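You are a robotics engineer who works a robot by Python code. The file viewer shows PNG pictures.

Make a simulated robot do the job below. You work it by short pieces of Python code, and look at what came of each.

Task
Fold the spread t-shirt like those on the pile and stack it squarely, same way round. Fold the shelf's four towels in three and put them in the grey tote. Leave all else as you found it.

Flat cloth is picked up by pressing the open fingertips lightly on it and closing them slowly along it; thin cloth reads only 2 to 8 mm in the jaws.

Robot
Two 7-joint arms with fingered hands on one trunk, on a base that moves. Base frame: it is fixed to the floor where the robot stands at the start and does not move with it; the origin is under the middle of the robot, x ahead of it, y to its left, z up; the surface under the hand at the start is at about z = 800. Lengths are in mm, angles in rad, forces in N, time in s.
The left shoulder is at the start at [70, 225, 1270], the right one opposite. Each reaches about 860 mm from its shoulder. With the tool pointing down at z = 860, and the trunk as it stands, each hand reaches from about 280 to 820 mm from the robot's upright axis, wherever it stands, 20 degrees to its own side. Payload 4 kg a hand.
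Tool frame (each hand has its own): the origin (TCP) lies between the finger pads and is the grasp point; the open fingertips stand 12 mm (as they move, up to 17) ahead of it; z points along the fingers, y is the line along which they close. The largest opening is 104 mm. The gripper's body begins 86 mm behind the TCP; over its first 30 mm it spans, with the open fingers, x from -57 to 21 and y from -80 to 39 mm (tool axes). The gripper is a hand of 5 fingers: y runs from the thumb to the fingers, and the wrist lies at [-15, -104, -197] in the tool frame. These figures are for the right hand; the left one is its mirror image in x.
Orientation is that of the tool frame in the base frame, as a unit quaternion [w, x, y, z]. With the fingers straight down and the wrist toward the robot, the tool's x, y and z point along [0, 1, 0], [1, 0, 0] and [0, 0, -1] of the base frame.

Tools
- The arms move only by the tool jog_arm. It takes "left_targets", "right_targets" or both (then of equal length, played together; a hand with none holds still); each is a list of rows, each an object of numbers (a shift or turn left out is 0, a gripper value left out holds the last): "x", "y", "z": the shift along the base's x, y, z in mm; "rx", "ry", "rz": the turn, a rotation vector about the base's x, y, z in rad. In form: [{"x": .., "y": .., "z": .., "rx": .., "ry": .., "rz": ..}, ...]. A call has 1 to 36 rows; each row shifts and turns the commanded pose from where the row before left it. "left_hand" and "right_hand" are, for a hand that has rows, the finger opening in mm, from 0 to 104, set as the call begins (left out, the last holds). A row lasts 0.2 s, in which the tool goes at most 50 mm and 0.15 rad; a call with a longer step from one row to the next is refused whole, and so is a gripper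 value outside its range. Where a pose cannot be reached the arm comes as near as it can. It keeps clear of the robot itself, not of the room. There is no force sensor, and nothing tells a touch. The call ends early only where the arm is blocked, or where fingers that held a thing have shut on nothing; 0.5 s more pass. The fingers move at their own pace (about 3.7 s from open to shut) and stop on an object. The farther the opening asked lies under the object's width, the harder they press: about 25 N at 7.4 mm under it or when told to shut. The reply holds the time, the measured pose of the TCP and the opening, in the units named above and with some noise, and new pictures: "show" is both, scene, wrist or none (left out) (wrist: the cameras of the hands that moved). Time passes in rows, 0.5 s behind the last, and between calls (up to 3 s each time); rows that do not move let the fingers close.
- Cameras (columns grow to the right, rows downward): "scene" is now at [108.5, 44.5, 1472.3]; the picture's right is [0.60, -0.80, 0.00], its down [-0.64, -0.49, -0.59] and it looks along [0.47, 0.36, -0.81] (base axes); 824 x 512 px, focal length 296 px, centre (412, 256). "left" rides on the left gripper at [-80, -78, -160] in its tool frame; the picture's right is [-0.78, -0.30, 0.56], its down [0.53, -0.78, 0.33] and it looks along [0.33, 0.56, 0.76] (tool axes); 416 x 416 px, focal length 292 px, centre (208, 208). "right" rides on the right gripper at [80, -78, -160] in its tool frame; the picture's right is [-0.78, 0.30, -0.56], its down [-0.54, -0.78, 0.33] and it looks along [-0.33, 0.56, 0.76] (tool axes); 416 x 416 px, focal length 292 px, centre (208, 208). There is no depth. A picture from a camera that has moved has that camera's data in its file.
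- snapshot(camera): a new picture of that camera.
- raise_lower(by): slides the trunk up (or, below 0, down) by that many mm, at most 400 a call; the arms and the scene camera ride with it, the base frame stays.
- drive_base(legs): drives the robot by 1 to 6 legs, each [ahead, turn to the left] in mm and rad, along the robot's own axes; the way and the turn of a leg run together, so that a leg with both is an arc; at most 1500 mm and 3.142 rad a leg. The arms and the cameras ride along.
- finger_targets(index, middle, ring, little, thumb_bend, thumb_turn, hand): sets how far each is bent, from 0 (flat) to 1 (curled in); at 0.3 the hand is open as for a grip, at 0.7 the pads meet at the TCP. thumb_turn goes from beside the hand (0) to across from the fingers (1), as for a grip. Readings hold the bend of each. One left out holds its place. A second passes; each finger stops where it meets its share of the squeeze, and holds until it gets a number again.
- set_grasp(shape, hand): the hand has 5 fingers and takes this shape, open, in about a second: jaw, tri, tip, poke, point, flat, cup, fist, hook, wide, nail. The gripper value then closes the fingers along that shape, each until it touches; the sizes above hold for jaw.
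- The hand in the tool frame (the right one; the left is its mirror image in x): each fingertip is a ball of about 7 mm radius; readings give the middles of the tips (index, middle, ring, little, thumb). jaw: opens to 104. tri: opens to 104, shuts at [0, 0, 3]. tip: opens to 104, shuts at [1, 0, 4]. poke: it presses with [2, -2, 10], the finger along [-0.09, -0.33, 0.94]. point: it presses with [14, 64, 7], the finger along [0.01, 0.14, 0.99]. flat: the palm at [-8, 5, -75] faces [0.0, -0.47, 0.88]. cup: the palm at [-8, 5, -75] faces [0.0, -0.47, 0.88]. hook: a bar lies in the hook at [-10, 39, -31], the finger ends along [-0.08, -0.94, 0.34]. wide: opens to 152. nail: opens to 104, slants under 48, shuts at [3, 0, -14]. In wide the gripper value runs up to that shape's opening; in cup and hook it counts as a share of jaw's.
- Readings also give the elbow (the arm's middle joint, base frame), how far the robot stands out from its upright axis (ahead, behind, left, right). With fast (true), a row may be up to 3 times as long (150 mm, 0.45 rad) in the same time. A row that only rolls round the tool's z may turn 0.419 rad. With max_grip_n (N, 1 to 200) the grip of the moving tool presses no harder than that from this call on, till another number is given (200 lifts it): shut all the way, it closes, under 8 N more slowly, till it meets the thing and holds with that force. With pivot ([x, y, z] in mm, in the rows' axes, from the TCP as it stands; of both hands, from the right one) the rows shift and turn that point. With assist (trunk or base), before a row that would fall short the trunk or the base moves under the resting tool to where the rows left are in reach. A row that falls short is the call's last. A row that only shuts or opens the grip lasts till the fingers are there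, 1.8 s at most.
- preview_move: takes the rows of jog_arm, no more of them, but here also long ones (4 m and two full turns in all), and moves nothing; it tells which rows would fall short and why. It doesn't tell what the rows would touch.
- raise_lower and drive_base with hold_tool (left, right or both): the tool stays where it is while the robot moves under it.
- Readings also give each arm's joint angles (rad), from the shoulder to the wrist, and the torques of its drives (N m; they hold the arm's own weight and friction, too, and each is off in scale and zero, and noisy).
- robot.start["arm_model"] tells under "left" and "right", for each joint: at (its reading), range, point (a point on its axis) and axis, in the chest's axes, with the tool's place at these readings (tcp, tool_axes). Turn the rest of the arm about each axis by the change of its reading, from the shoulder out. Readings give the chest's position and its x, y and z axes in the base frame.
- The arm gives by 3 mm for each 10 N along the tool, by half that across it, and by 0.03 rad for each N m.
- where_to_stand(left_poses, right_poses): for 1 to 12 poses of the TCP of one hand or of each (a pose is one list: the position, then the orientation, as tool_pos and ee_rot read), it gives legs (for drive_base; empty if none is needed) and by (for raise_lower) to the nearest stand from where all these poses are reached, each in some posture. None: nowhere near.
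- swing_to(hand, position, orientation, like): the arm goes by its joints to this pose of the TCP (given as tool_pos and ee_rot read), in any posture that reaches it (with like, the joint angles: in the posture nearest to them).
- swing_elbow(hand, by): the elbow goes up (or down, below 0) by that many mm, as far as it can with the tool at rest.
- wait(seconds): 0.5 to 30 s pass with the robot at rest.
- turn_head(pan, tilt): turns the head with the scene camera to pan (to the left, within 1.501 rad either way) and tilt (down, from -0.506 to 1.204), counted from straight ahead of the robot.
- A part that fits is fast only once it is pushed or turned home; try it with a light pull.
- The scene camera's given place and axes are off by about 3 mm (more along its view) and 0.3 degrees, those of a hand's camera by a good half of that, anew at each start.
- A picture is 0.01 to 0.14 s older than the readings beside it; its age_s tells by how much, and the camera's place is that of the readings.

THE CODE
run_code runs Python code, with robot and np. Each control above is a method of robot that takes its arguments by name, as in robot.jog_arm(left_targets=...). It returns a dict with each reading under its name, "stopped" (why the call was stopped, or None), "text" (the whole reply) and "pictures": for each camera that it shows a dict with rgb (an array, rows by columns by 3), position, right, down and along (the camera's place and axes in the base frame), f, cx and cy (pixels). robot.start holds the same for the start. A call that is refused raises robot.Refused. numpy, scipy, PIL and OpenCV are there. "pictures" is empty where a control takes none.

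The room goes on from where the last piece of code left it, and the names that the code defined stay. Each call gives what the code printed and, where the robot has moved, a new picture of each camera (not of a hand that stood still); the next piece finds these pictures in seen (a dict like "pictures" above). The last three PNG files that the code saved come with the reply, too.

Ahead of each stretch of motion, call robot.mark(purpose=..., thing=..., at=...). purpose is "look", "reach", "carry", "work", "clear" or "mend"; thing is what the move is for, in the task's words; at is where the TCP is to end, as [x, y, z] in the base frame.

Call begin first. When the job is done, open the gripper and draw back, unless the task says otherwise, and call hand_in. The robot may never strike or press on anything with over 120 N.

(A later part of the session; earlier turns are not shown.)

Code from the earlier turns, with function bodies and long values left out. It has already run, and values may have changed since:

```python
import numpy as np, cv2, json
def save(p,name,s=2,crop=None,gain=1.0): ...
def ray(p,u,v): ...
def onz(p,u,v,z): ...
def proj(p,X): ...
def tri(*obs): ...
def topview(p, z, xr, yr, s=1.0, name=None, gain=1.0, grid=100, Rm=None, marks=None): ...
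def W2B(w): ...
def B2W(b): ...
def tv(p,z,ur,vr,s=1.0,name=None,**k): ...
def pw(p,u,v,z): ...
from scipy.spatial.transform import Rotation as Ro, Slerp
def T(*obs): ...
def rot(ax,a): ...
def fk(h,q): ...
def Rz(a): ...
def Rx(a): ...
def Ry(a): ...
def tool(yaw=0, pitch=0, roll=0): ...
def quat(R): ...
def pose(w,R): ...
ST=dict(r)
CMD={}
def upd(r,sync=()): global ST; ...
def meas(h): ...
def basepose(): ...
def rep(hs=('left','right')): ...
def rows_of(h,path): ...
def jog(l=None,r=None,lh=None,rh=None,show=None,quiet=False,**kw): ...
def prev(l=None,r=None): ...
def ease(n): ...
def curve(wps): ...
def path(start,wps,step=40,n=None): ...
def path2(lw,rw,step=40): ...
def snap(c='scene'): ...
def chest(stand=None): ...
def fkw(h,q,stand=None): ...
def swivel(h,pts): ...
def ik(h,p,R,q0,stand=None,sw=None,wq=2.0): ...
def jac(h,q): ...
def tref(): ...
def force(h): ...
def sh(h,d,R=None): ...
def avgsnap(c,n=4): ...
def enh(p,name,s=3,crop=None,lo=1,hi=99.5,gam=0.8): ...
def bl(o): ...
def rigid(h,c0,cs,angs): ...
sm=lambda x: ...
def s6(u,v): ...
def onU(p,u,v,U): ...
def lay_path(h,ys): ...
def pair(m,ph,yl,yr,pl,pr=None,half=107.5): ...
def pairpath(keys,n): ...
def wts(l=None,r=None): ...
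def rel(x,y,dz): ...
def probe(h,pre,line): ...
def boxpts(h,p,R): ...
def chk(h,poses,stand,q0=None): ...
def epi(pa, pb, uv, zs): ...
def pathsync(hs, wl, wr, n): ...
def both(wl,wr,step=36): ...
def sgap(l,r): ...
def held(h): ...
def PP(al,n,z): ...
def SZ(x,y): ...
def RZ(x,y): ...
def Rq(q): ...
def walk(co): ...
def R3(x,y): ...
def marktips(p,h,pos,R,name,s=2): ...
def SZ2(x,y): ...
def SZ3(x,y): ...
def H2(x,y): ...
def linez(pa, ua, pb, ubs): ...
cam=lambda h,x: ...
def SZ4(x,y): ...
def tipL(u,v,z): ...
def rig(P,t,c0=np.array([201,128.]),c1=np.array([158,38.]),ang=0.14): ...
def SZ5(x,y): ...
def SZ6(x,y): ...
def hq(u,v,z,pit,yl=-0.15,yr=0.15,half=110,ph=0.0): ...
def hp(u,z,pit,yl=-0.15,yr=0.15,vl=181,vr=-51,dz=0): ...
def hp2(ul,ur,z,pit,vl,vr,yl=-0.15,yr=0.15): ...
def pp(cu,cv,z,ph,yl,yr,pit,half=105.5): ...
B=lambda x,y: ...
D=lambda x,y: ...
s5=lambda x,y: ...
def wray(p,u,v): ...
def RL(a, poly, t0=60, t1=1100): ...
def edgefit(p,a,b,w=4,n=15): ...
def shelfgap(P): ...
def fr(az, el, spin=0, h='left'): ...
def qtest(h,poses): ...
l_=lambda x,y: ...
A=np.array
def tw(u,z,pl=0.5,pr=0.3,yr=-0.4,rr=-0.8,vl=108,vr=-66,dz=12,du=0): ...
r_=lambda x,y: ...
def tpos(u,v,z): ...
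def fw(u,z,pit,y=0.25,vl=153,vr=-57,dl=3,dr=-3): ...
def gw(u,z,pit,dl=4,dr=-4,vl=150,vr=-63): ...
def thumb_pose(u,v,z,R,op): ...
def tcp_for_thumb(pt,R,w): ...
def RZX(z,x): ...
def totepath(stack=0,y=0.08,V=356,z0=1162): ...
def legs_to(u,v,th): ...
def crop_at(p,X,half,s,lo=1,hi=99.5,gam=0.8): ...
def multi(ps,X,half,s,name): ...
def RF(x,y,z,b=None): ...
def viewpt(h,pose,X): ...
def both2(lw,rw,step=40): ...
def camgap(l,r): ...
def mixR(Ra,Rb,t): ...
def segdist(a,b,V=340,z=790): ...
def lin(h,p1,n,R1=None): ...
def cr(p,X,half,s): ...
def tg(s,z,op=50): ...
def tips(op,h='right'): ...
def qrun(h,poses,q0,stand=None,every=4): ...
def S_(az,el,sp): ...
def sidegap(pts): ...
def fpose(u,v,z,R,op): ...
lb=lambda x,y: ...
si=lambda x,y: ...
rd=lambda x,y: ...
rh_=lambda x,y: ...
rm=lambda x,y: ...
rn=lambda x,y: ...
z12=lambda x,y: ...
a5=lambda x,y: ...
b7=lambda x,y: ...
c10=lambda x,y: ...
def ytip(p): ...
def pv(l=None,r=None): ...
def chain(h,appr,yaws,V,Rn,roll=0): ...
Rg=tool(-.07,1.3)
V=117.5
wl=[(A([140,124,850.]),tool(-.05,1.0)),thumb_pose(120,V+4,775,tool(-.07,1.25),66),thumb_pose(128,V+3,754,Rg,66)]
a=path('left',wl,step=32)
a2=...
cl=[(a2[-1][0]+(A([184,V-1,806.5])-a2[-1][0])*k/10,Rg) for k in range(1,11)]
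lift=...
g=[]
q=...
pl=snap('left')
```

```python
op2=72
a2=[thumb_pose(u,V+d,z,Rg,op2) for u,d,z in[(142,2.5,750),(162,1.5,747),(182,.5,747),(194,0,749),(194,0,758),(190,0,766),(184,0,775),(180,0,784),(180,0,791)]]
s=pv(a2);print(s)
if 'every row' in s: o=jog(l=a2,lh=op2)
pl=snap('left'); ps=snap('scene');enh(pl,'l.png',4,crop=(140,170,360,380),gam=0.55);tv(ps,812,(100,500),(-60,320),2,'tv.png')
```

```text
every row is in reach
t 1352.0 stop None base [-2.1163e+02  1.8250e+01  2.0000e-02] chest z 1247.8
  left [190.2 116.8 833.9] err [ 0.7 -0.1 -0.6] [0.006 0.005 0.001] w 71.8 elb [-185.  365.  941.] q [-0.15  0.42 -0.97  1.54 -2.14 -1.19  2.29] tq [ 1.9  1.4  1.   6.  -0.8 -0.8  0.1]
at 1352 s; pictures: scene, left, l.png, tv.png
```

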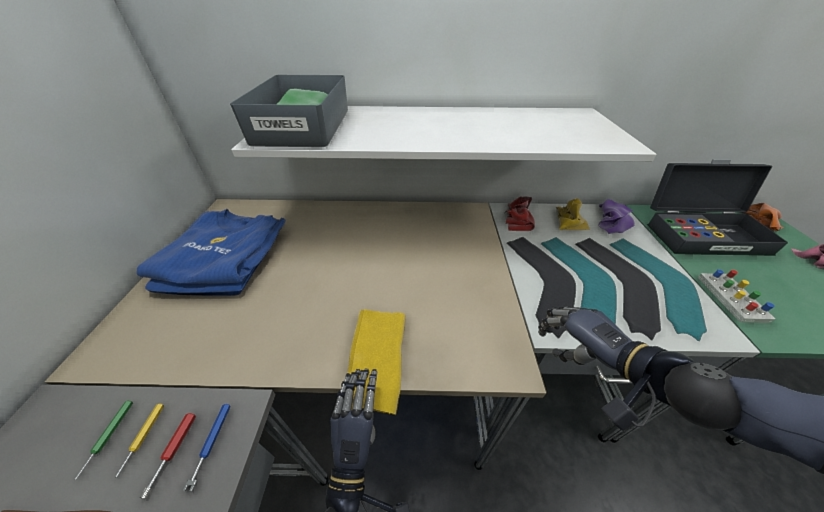

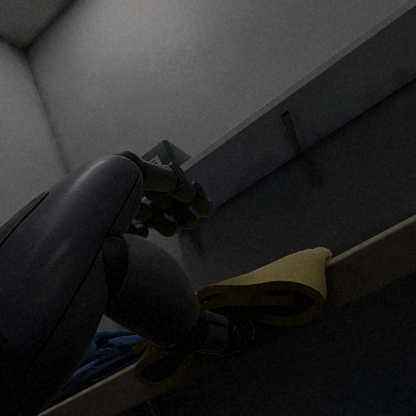

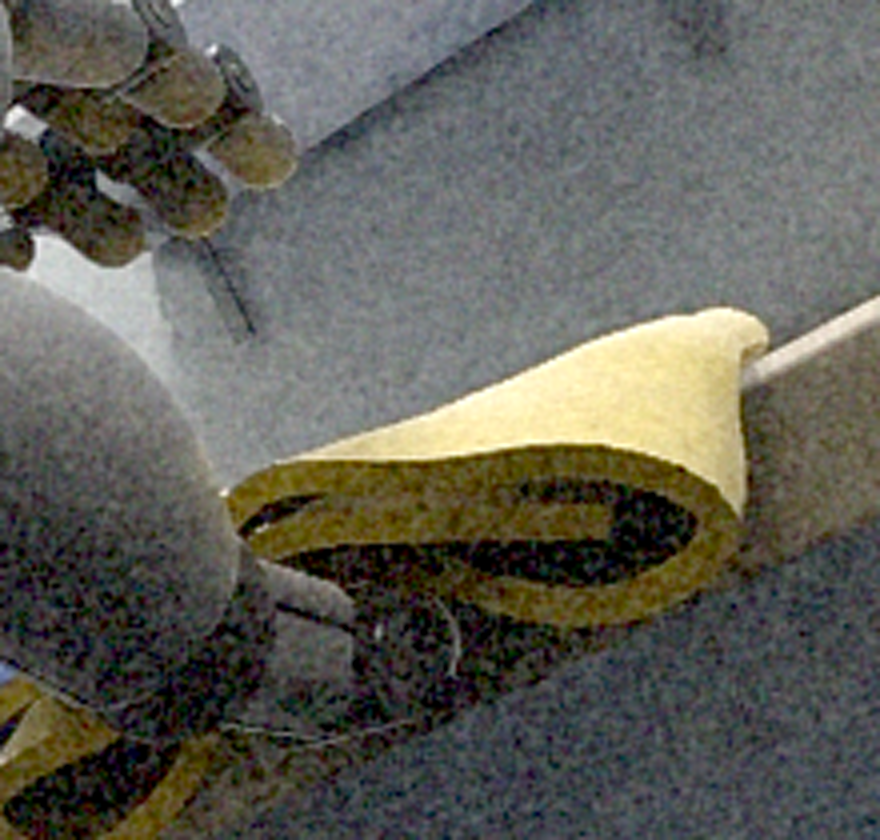

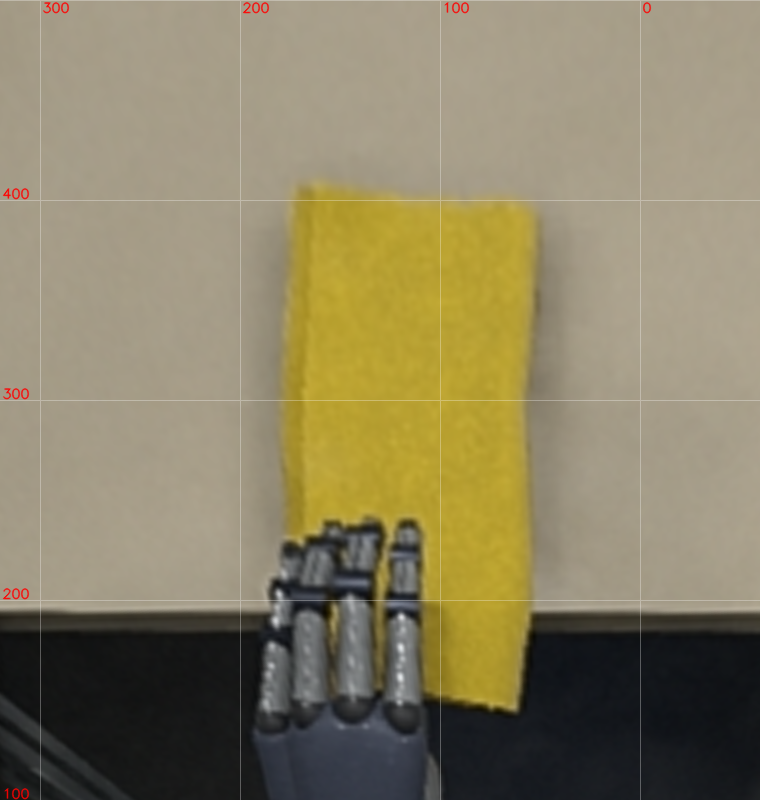

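```python
cl=lin('left',[184,V-1,806.5],11)+[(A([184,V-1,806.5]),Rg)]*3
o=jog(l=cl,lh=0)
print({k:np.round(v,1).tolist() for k,v in o.items() if 'left_fingertips' in k})
pl=snap('left'); ps=snap('scene');enh(pl,'l.png',4,crop=(140,170,360,380),gam=0.55);tv(ps,812,(100,500),(-60,320),2,'tv.png')
```

```text
t 1355.3 stop None base [-2.1163e+02  1.8250e+01  2.0000e-02] chest z 1248.2
  left [184.4 116.  807.6] err [ 0.4 -0.5  1.1] [ 0.006 -0.     0.004] w 0.0 elb [-183.  352.  937.] q [-0.14  0.38 -0.98  1.42 -2.19 -1.25  2.37] tq [ 0.9  1.7  0.6  4.6 -0.1 -0.2  0. ]
{'left_fingertips': [[-4.5, 8.3, 5.2], [11.2, 8.8, 4.6], [28.1, 2.8, 1.8], [41.8, 0.9, -12.2], [-0.2, -11.3, 4.7]]}
at 1356 s; pictures: scene, left, l.png, tv.png
```

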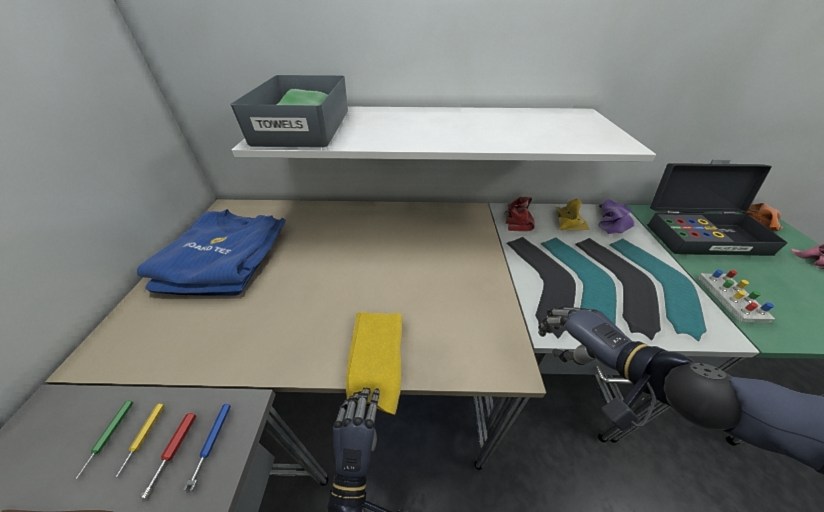

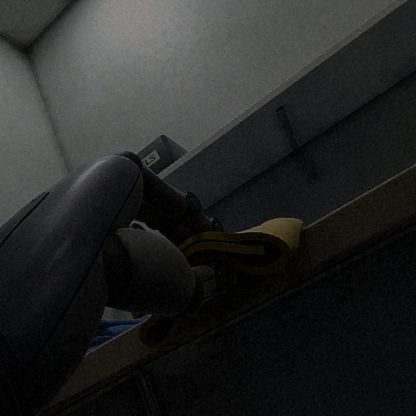

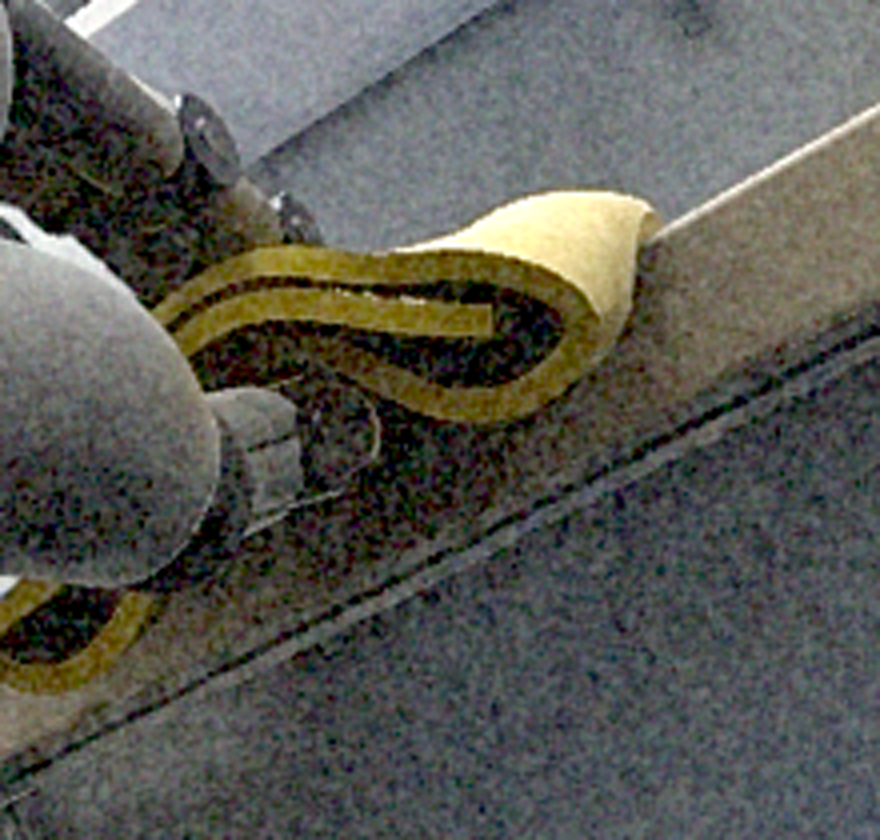

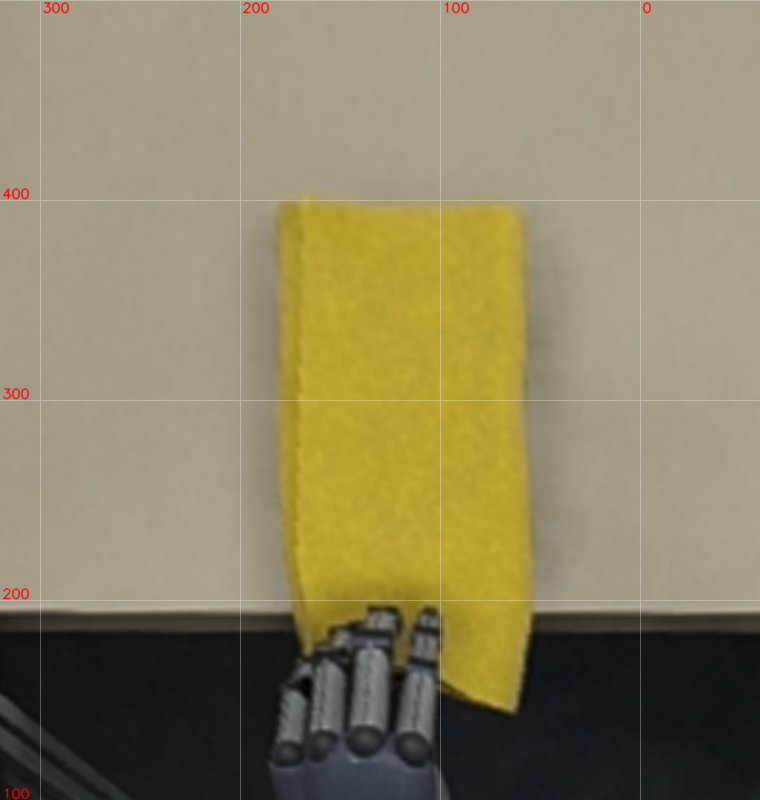

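```python
a=path('left',lift,step=30);s=pv(a);print(len(a),s)
if 'every row' in s:
    robot.mark(purpose='carry',thing='folded yellow towel, to the grey tote',at=list(W2B([727,355,1258])))
    o=jog(l=a)
    print({k:np.round(v,1).tolist() for k,v in o.items() if 'left_fingertips' in k})
pl=snap('left'); ps=snap('scene');pr=snap('right');enh(pl,'l.png',2,gam=0.65);save(ps,'s.png',3,crop=(130,20,450,300));save(pr,'r.png',2)
```

```text
22 every row is in reach
t 1360.9 stop None base [-2.1163e+02  1.8250e+01  2.0000e-02] chest z 1248.0
  left [ 491.2  304.9 1318.1] err [ 1.2 -0.1  0.1] [ 0.002 -0.006 -0.001] w 0.0 elb [ 119.  396. 1119.] q [ 1.06  0.47 -0.33  1.76  0.18 -1.23  0.45] tq [15.3  2.2  3.7  3.8 -0.6  1.2  0.1]
{'left_fingertips': [[-7.5, 7.4, 5.7], [11.2, 6.5, 5.0], [27.5, -1.9, -1.6], [41.8, 0.9, -12.2], [-0.2, -11.3, 4.7]]}
at 1362 s; pictures: scene, left, l.png, s.png, r.png
```

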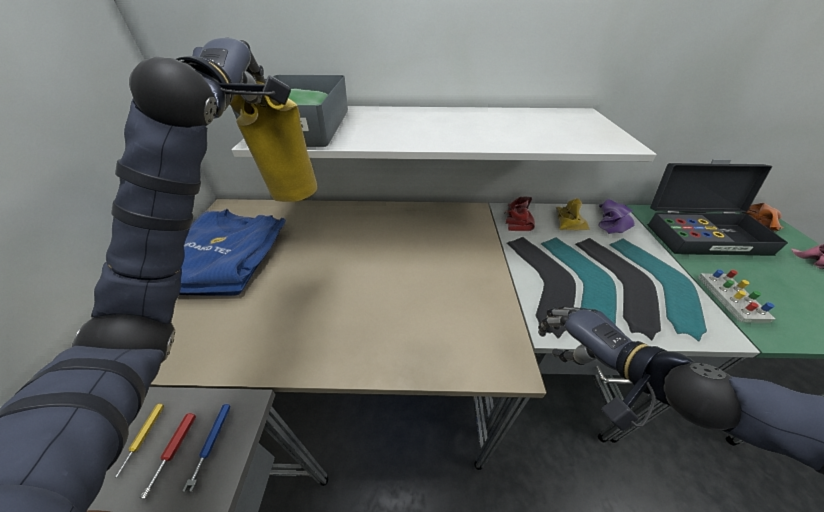

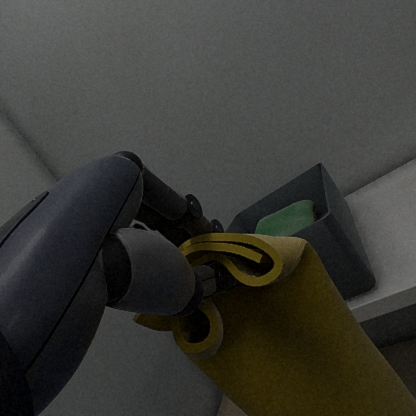

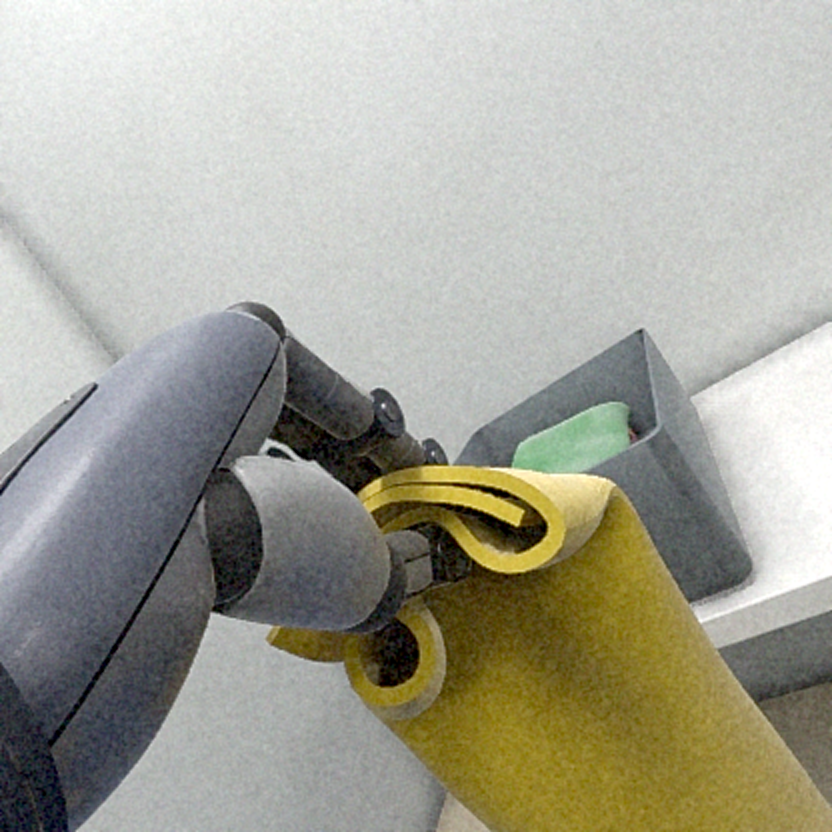

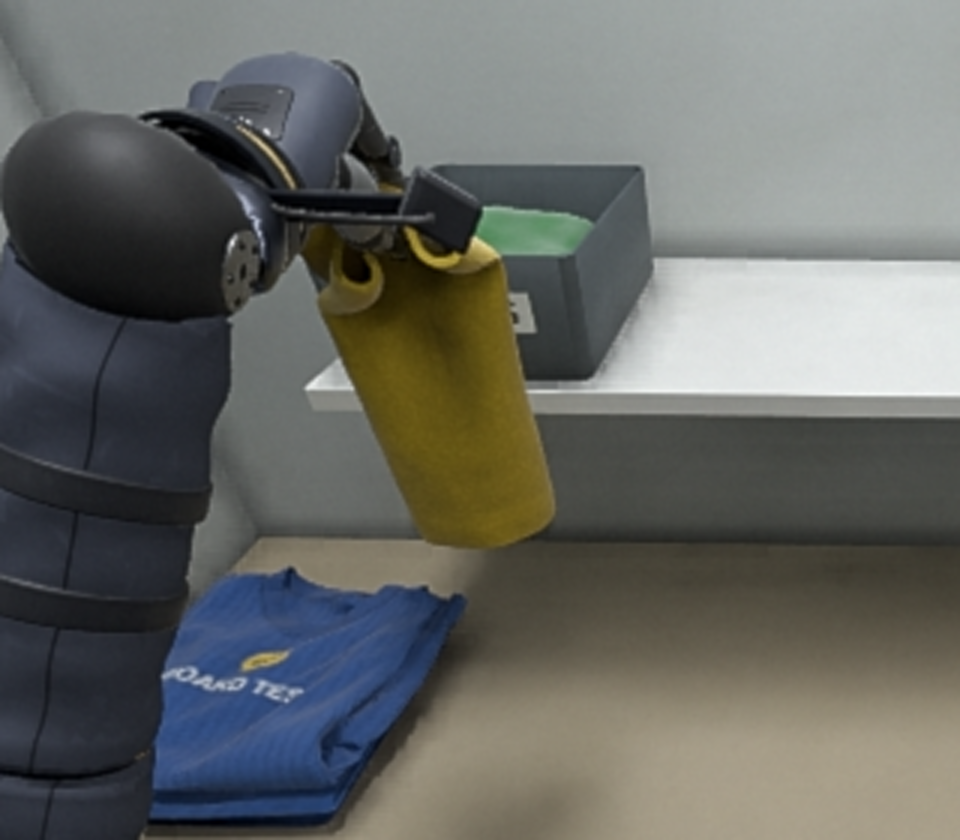

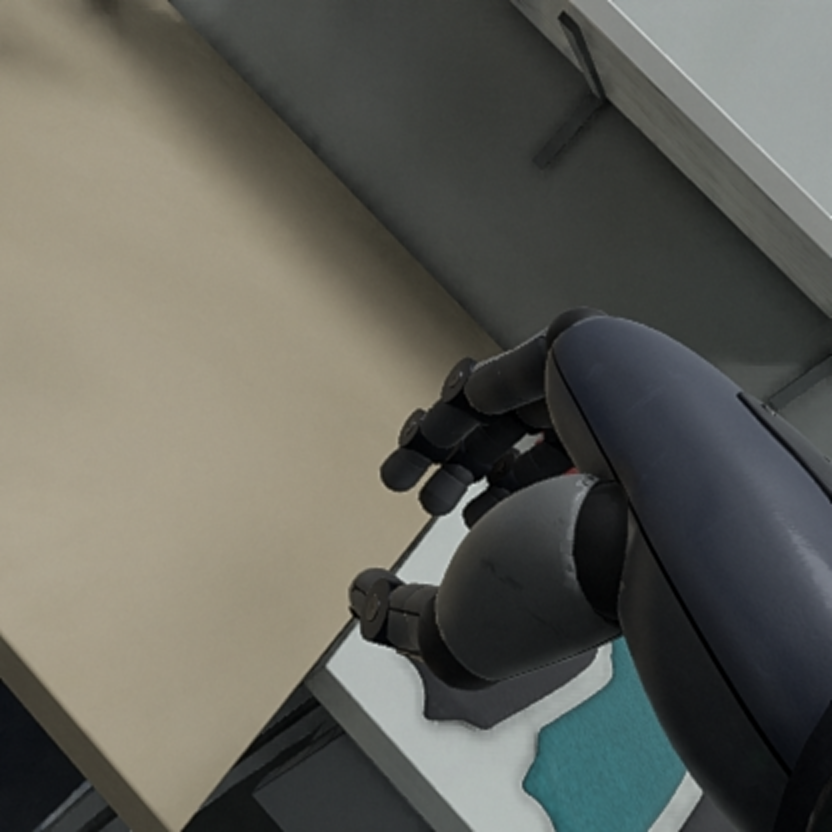

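```python
RLc=CMD['left'][1];RRc=CMD['right'][1]
o=robot.raise_lower(by=190);upd(o,('left','right'))
if not o['stopped']:
    o=robot.drive_base(legs=[[266,0]]);upd(o,('left','right'))
rep();print(o['stopped'])
print({k:np.round(v,1).tolist() for k,v in o.items() if 'left_fingertips' in k})
pl=snap('left'); ps=snap('scene');pr=snap('right');enh(pl,'l.png',2,gam=0.65);save(ps,'s.png',3,crop=(60,40,420,360));save(pr,'r.png',2)
```

```text
t 1368.7 stop None base [5.889e+01 2.976e+01 2.000e-02] chest z 1437.5
  left [ 758.2  313.2 1507.2] err [0. 0. 0.] [0. 0. 0.] w 0.0 elb [ 385.  406. 1312.] q [ 1.07  0.48 -0.34  1.75  0.18 -1.23  0.46] tq [16.   2.4  3.8  3.4 -0.6  1.2  0. ]
  right [ 503.1 -227.4 1148.4] err [0. 0. 0.] [0. 0. 0.] w 25.9 elb [ 159. -525. 1417.] q [ 0.31  1.54 -0.92  2.32 -0.17 -0.4   1.47] tq [ 5.4  8.1  6.2  1.9 -0.4  0.2 -0. ]
None
{'left_fingertips': [[-7.5, 7.4, 5.7], [11.2, 6.5, 5.0], [27.5, -1.9, -1.6], [41.8, 0.9, -12.2], [-0.2, -11.3, 4.7]]}
at 1369 s; pictures: scene, right, left, l.png, s.png, r.png
```

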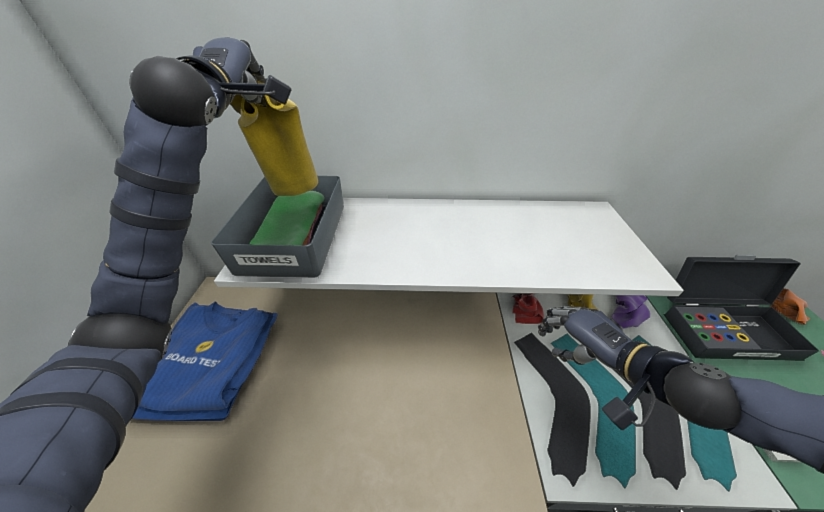

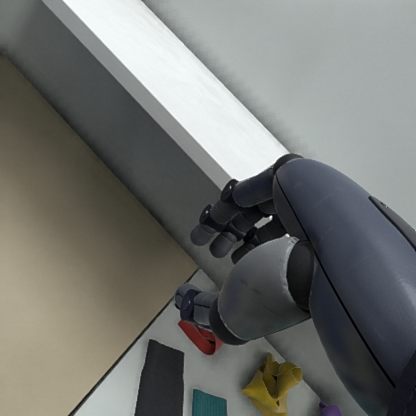

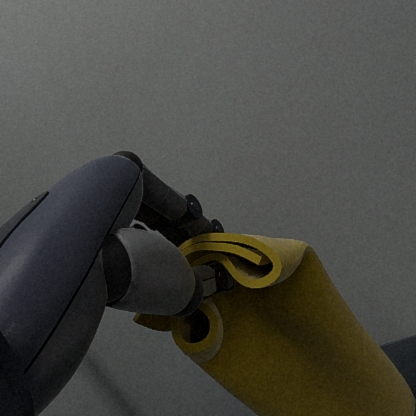

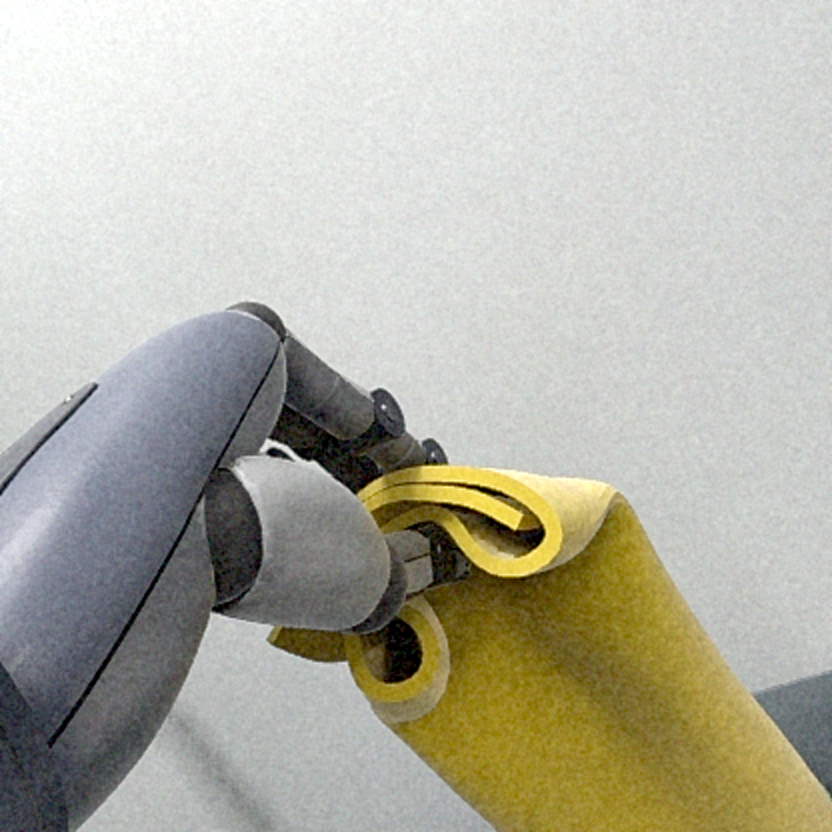

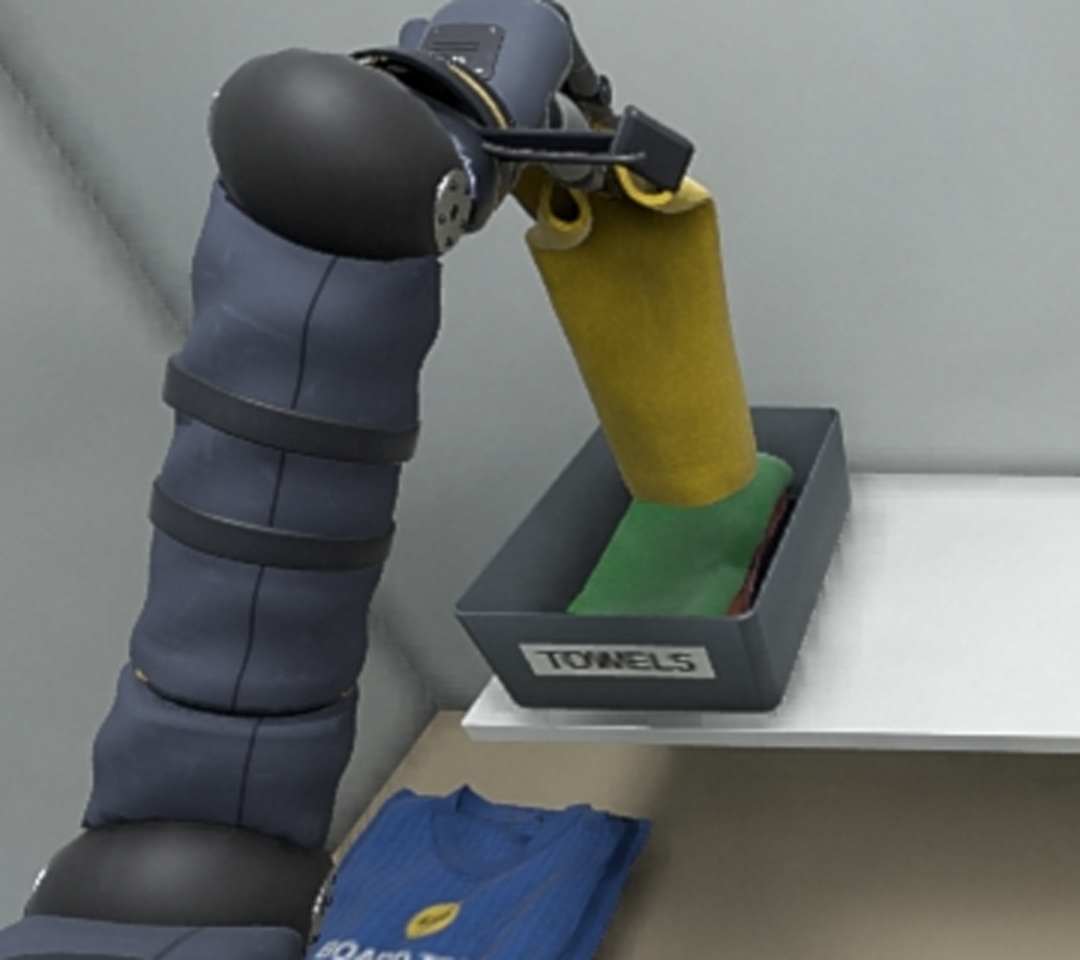

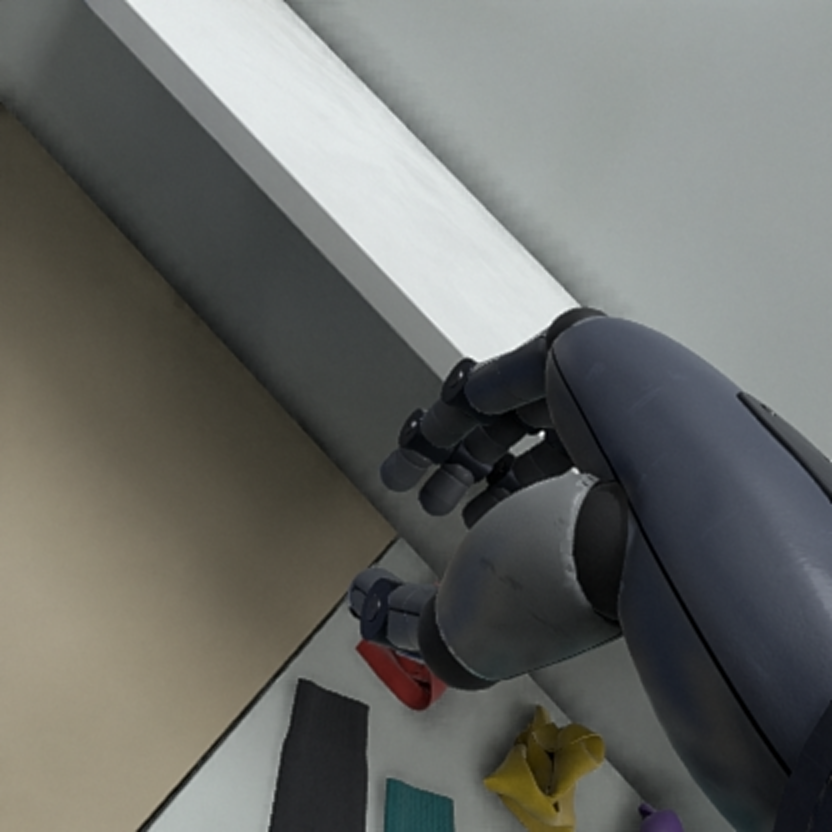

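```python
for nm,px in(('NL',(212.3,243.3)),('NR',(310,245)),('FR',(338.7,176))): print(nm,pw(ps,*px,1253).round(1))
for nm,px in(('green far right',(323,193)),('green left',(250,243)),('green right',(302,244))): print(nm,pw(ps,*px,1215).round(1))
for nm,px in(('tail mid',(293,208)),('tail L',(271,205)),('tail R',(311.7,199))):
    print(nm,[onU(ps,*px,U).round().tolist() for U in(750,770,790,810)])
print(meas('left')[1].round(2), np.round(Ro.from_matrix(meas('left')[1]@tool(.12,.85).T).as_rotvec(),3))
```

```text
NL [ 649.5  458.9 1253. ]
NR [ 649.   253.4 1253. ]
FR [ 945.3  254.8 1253. ]
green far right [ 916.8  300.  1215. ]
green left [ 696.2  413.7 1215. ]
green right [ 695.6  293.7 1215. ]
tail mid [[750.0, 315.0, 1276.0], [770.0, 325.0, 1262.0], [790.0, 335.0, 1249.0], [810.0, 346.0, 1235.0]]
tail L [[750.0, 363.0, 1283.0], [770.0, 375.0, 1270.0], [790.0, 387.0, 1256.0], [810.0, 399.0, 1243.0]]
tail R [[750.0, 267.0, 1300.0], [770.0, 275.0, 1288.0], [790.0, 283.0, 1275.0], [810.0, 292.0, 1262.0]]
[[-0.12  0.66  0.74]
 [ 0.99  0.08  0.09]
 [ 0.    0.75 -0.66]] [0.003 0.001 0.002]
at 1369 s; pictures: none, as the robot has not moved
```

```python
wl=[(A([805,342,1492.]),tool(.05,.82)),(A([838,351,1464.]),tool(0,.79)),(A([880,352,1459.]),tool(-.02,.76)),(A([912,352,1455.]),tool(-.02,.74))]
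w2=[(A([910,352,1445.]),tool(-.02,.72)),(A([898,352,1429.]),tool(-.02,.67)),(A([868,352,1408.]),tool(-.02,.56)),(A([826,352,1379.]),tool(-.03,.42)),(A([783,352,1333.]),tool(-.03,.27)),(A([752,352,1290.]),tool(-.04,.12)),(A([734,352,1263.]),tool(-.04,.05)),(A([727,352,1260.]),tool(-.04,.07))]
a=path('left',wl,step=16);s=pv(a+w2);print(len(a),s)
if 'every row' in s:
    o=jog(l=a);robot.wait(seconds=1)
pl=snap('left'); ps=snap('scene');enh(pl,'l.png',2,gam=0.65);save(ps,'s.png',5,crop=(190,60,390,290))
```

```text
13 every row is in reach
t 1375.9 stop None base [5.876e+01 2.971e+01 2.000e-02] chest z 1437.5
  left [ 911.   351.6 1455.4] err [-1.  -0.4  0.4] [-0.004 -0.001  0.004] w 0.0 elb [ 426.  369. 1386.] q [ 1.35  0.35 -0.4   0.85  0.53 -0.72  0.02] tq [19.7  1.2  2.8  6.4 -0.1  1.2  0.1]
at 1377 s; pictures: scene, left, l.png, s.png
```

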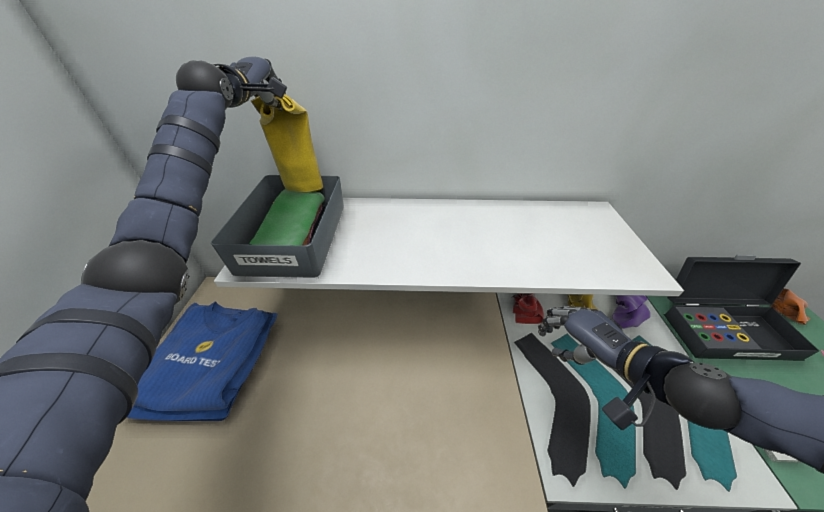

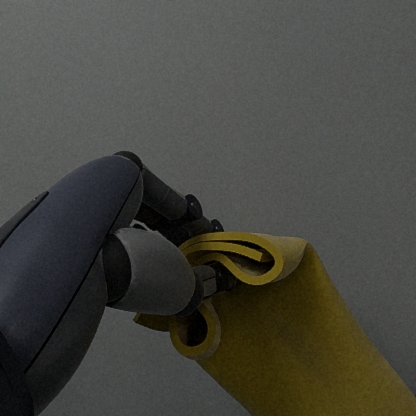

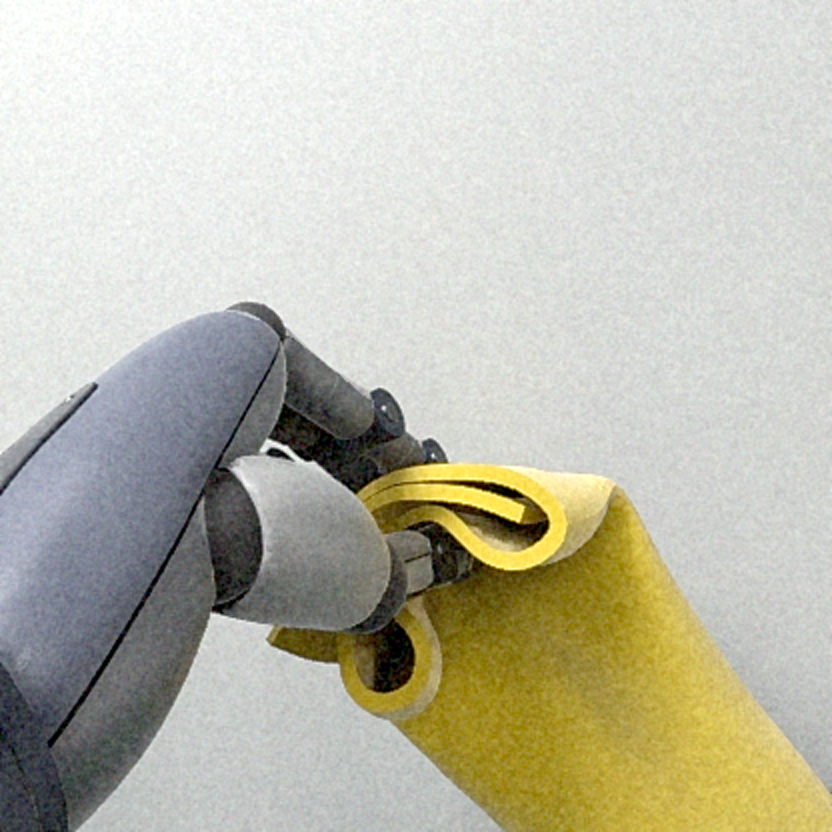

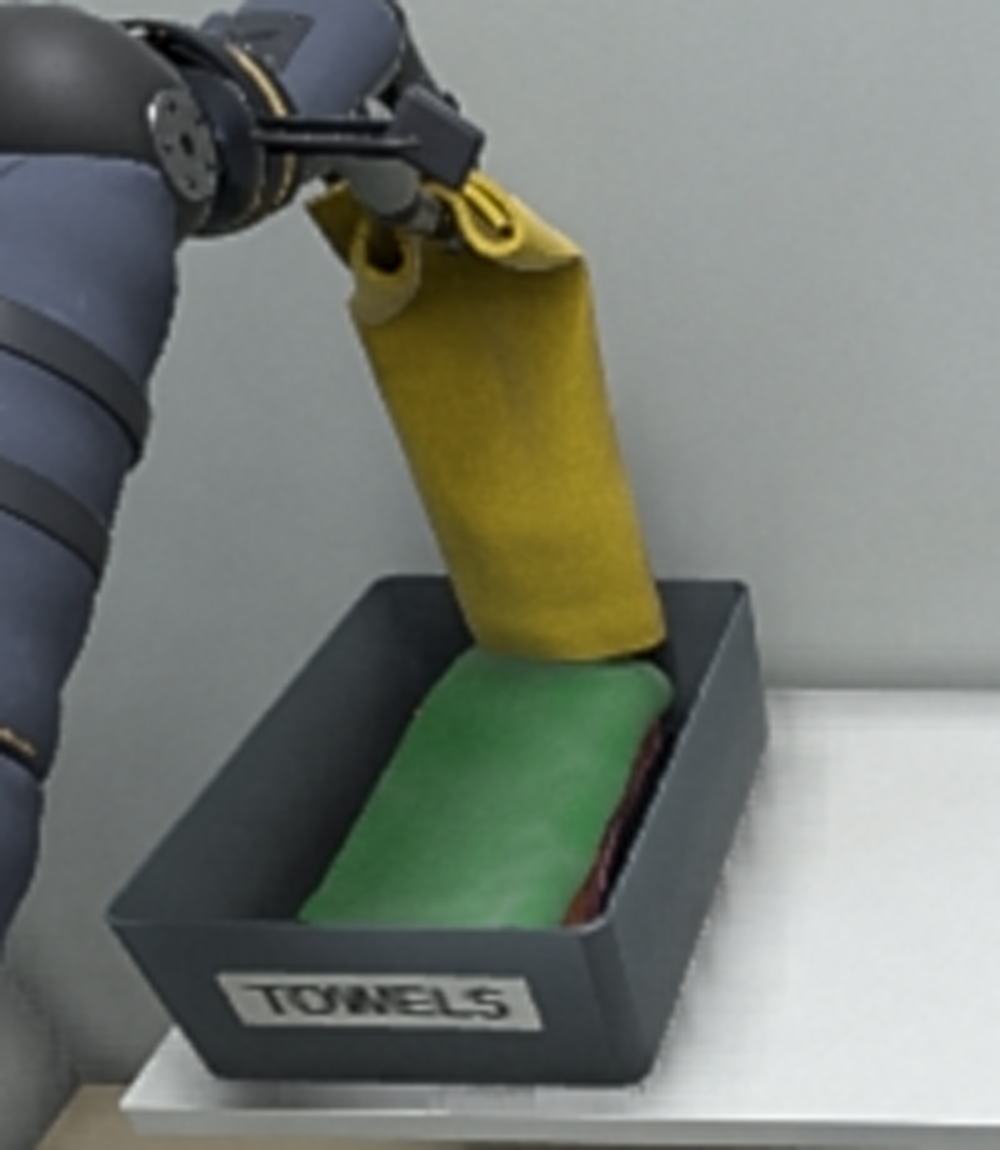

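```python
for nm,px in(('tail mid',(303,191.8)),('tail L',(285,188)),('tail R',(323,187.5))):
    print(nm,[pw(ps,*px,z).round().tolist() for z in(1240,1232,1224,1216)])
for nm,px in(('green FL',(284,190)),('green FR',(321,193))): print(nm,[pw(ps,*px,z).round().tolist() for z in(1222,1215,1208)])
ps=avgsnap('scene',4);save(ps,'s.png',10,crop=(255,150,355,230),gain=1.5)
```

```text
tail mid [[880.0, 340.0, 1240.0], [894.0, 346.0, 1232.0], [907.0, 352.0, 1224.0], [920.0, 358.0, 1216.0]]
tail L [[899.0, 395.0, 1240.0], [913.0, 402.0, 1232.0], [926.0, 409.0, 1224.0], [940.0, 416.0, 1216.0]]
tail R [[904.0, 292.0, 1240.0], [918.0, 297.0, 1232.0], [932.0, 302.0, 1224.0], [945.0, 307.0, 1216.0]]
green FL [[919.0, 410.0, 1222.0], [930.0, 416.0, 1215.0], [942.0, 422.0, 1208.0]]
green FR [[905.0, 302.0, 1222.0], [917.0, 306.0, 1215.0], [928.0, 310.0, 1208.0]]
at 1377 s; pictures: s.png
```

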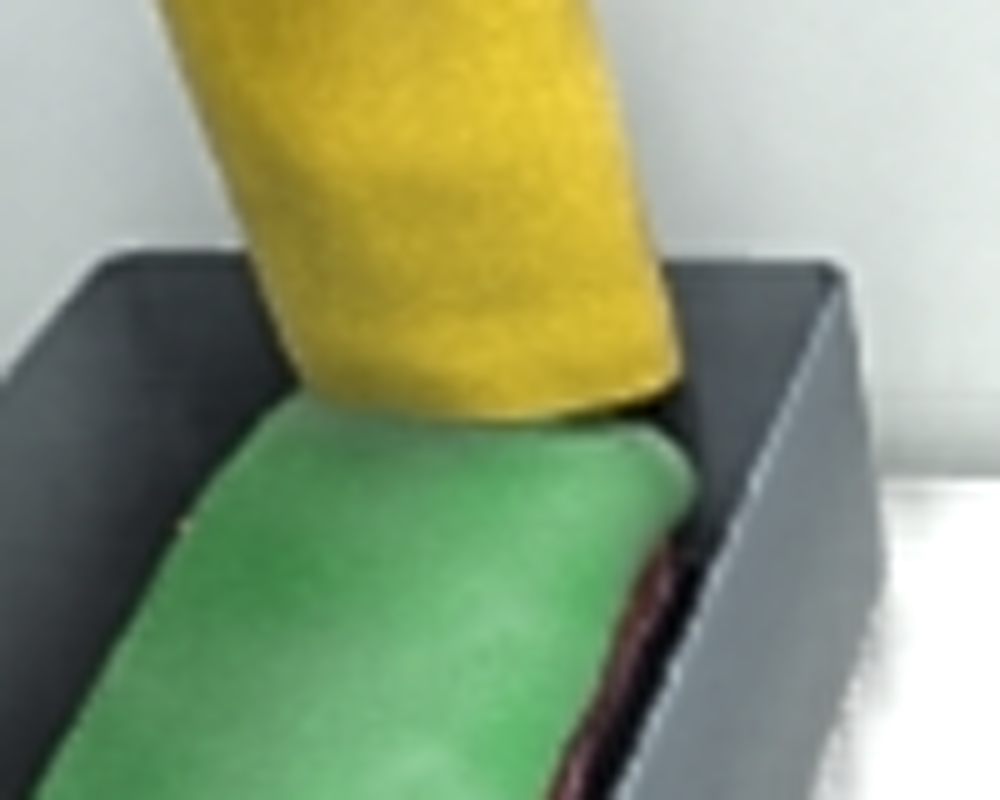

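```python
w2=[(p+A([0,2,0]),R) for p,R in w2]
a=path('left',w2,step=18);s=pv(a);print(len(a),s)
if 'every row' in s: o=jog(l=a)
print({k:np.round(v,1).tolist() for k,v in o.items() if 'left_fingertips' in k})
pl=snap('left'); ps=snap('scene');enh(pl,'l.png',2,gam=0.65);save(ps,'s.png',5,crop=(190,100,390,290))
```

```text
17 every row is in reach
t 1380.9 stop None base [5.876e+01 2.971e+01 2.000e-02] chest z 1438.0
  left [ 725.6  353.8 1260. ] err [-1.4 -0.2  0. ] [-0.003  0.     0.002] w 0.0 elb [ 350.  439. 1291.] q [ 0.94  0.6  -0.42  1.46  0.68 -1.46  0.23] tq [16.4  4.2  4.8  4.1 -0.1  0.7 -0. ]
{'left_fingertips': [[-7.5, 6.6, 5.1], [11.2, 5.7, 3.8], [25.9, -2.7, -0.6], [41.8, 0.9, -12.2], [-0.7, -12.1, 5.5]]}
at 1381 s; pictures: scene, left, l.png, s.png
```

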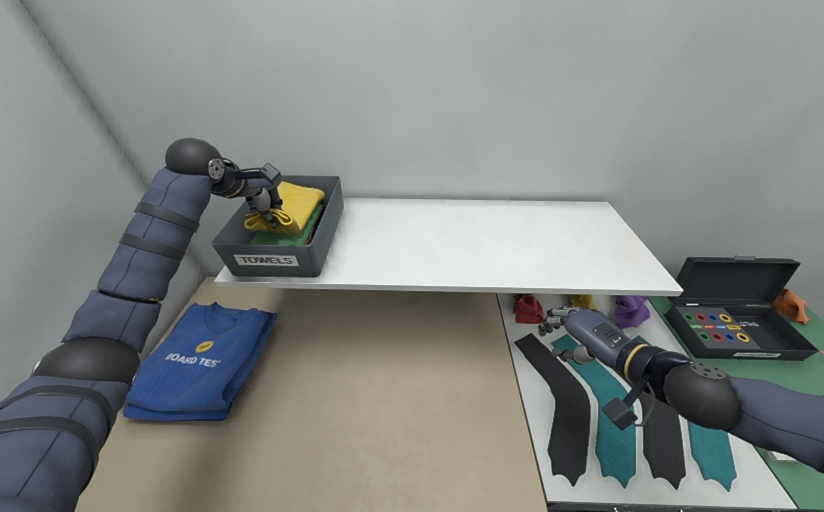

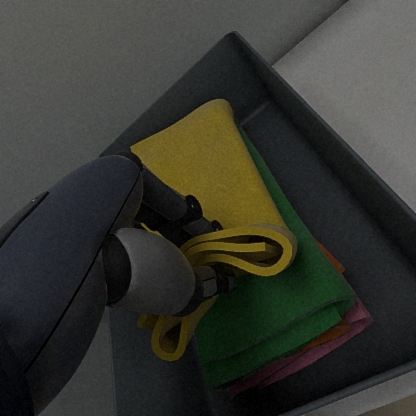

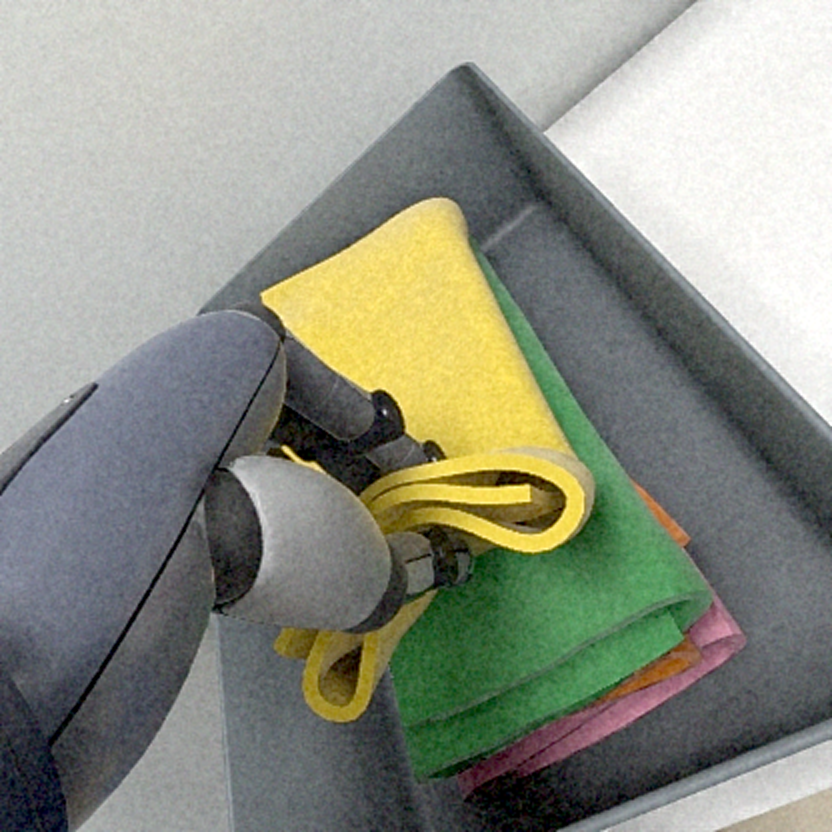

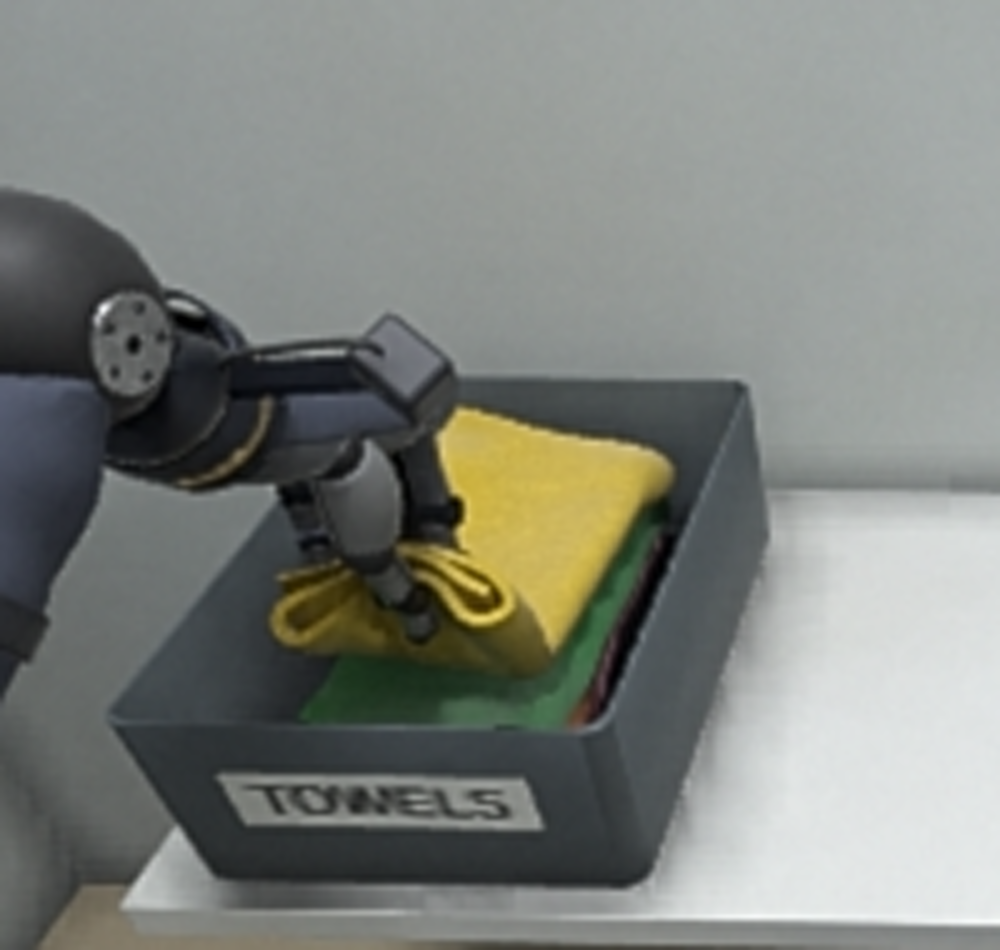

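```python
print('FL',T((pl,131,147.5),(ps,282,181.8)))
fs=[(282,181.8),(294,184.5),(304,186.5),(315,188),(322,190.5)]
for u,v in[(150,137),(175,122),(200,107),(218,99)]:print(RL((pl,u,v),[(ps,*q) for q in fs]))
print('rim FR',T((pl,234,31.5),(ps,338,176.3)))
rs=[(324,196),(315,203),(306,216),(300,230)]
for u,v in[(236,125),(255,165),(275,205),(288,230)]:print('right edge',RL((pl,u,v),[(ps,*q) for q in rs]))
for nm,px,z in(('green near R',(355,300),1205),('green near L',(210,388),1205),('pink near R',(372,318),1170)):print(nm,pw(pl,*px,z).round())
enh(pl,'l.png',6,crop=(100,60,270,200),gam=0.65)
```

```text
FL (array([ 985.6,  443. , 1210.9]), [0.1, 0.1])
(array([ 940.,  395., 1230.]), 0.0)
(array([ 956.,  364., 1213.]), 0.0)
(array([ 878.,  316., 1256.]), 0.0)
(array([ 799.,  292., 1303.]), 0.0)
rim FR (array([ 923.1,  250.8, 1264.1]), [0.4, 0.4])
right edge (array([ 862.,  300., 1224.]), 0.0)
right edge (array([ 797.,  303., 1233.]), 0.0)
right edge (array([ 755.,  306., 1230.]), 0.0)
right edge (array([ 734.,  308., 1226.]), 0.0)
green near R [ 678.  297. 1205.]
green near L [ 669.  420. 1205.]
pink near R [ 671.  297. 1170.]
at 1381 s; pictures: l.png
```

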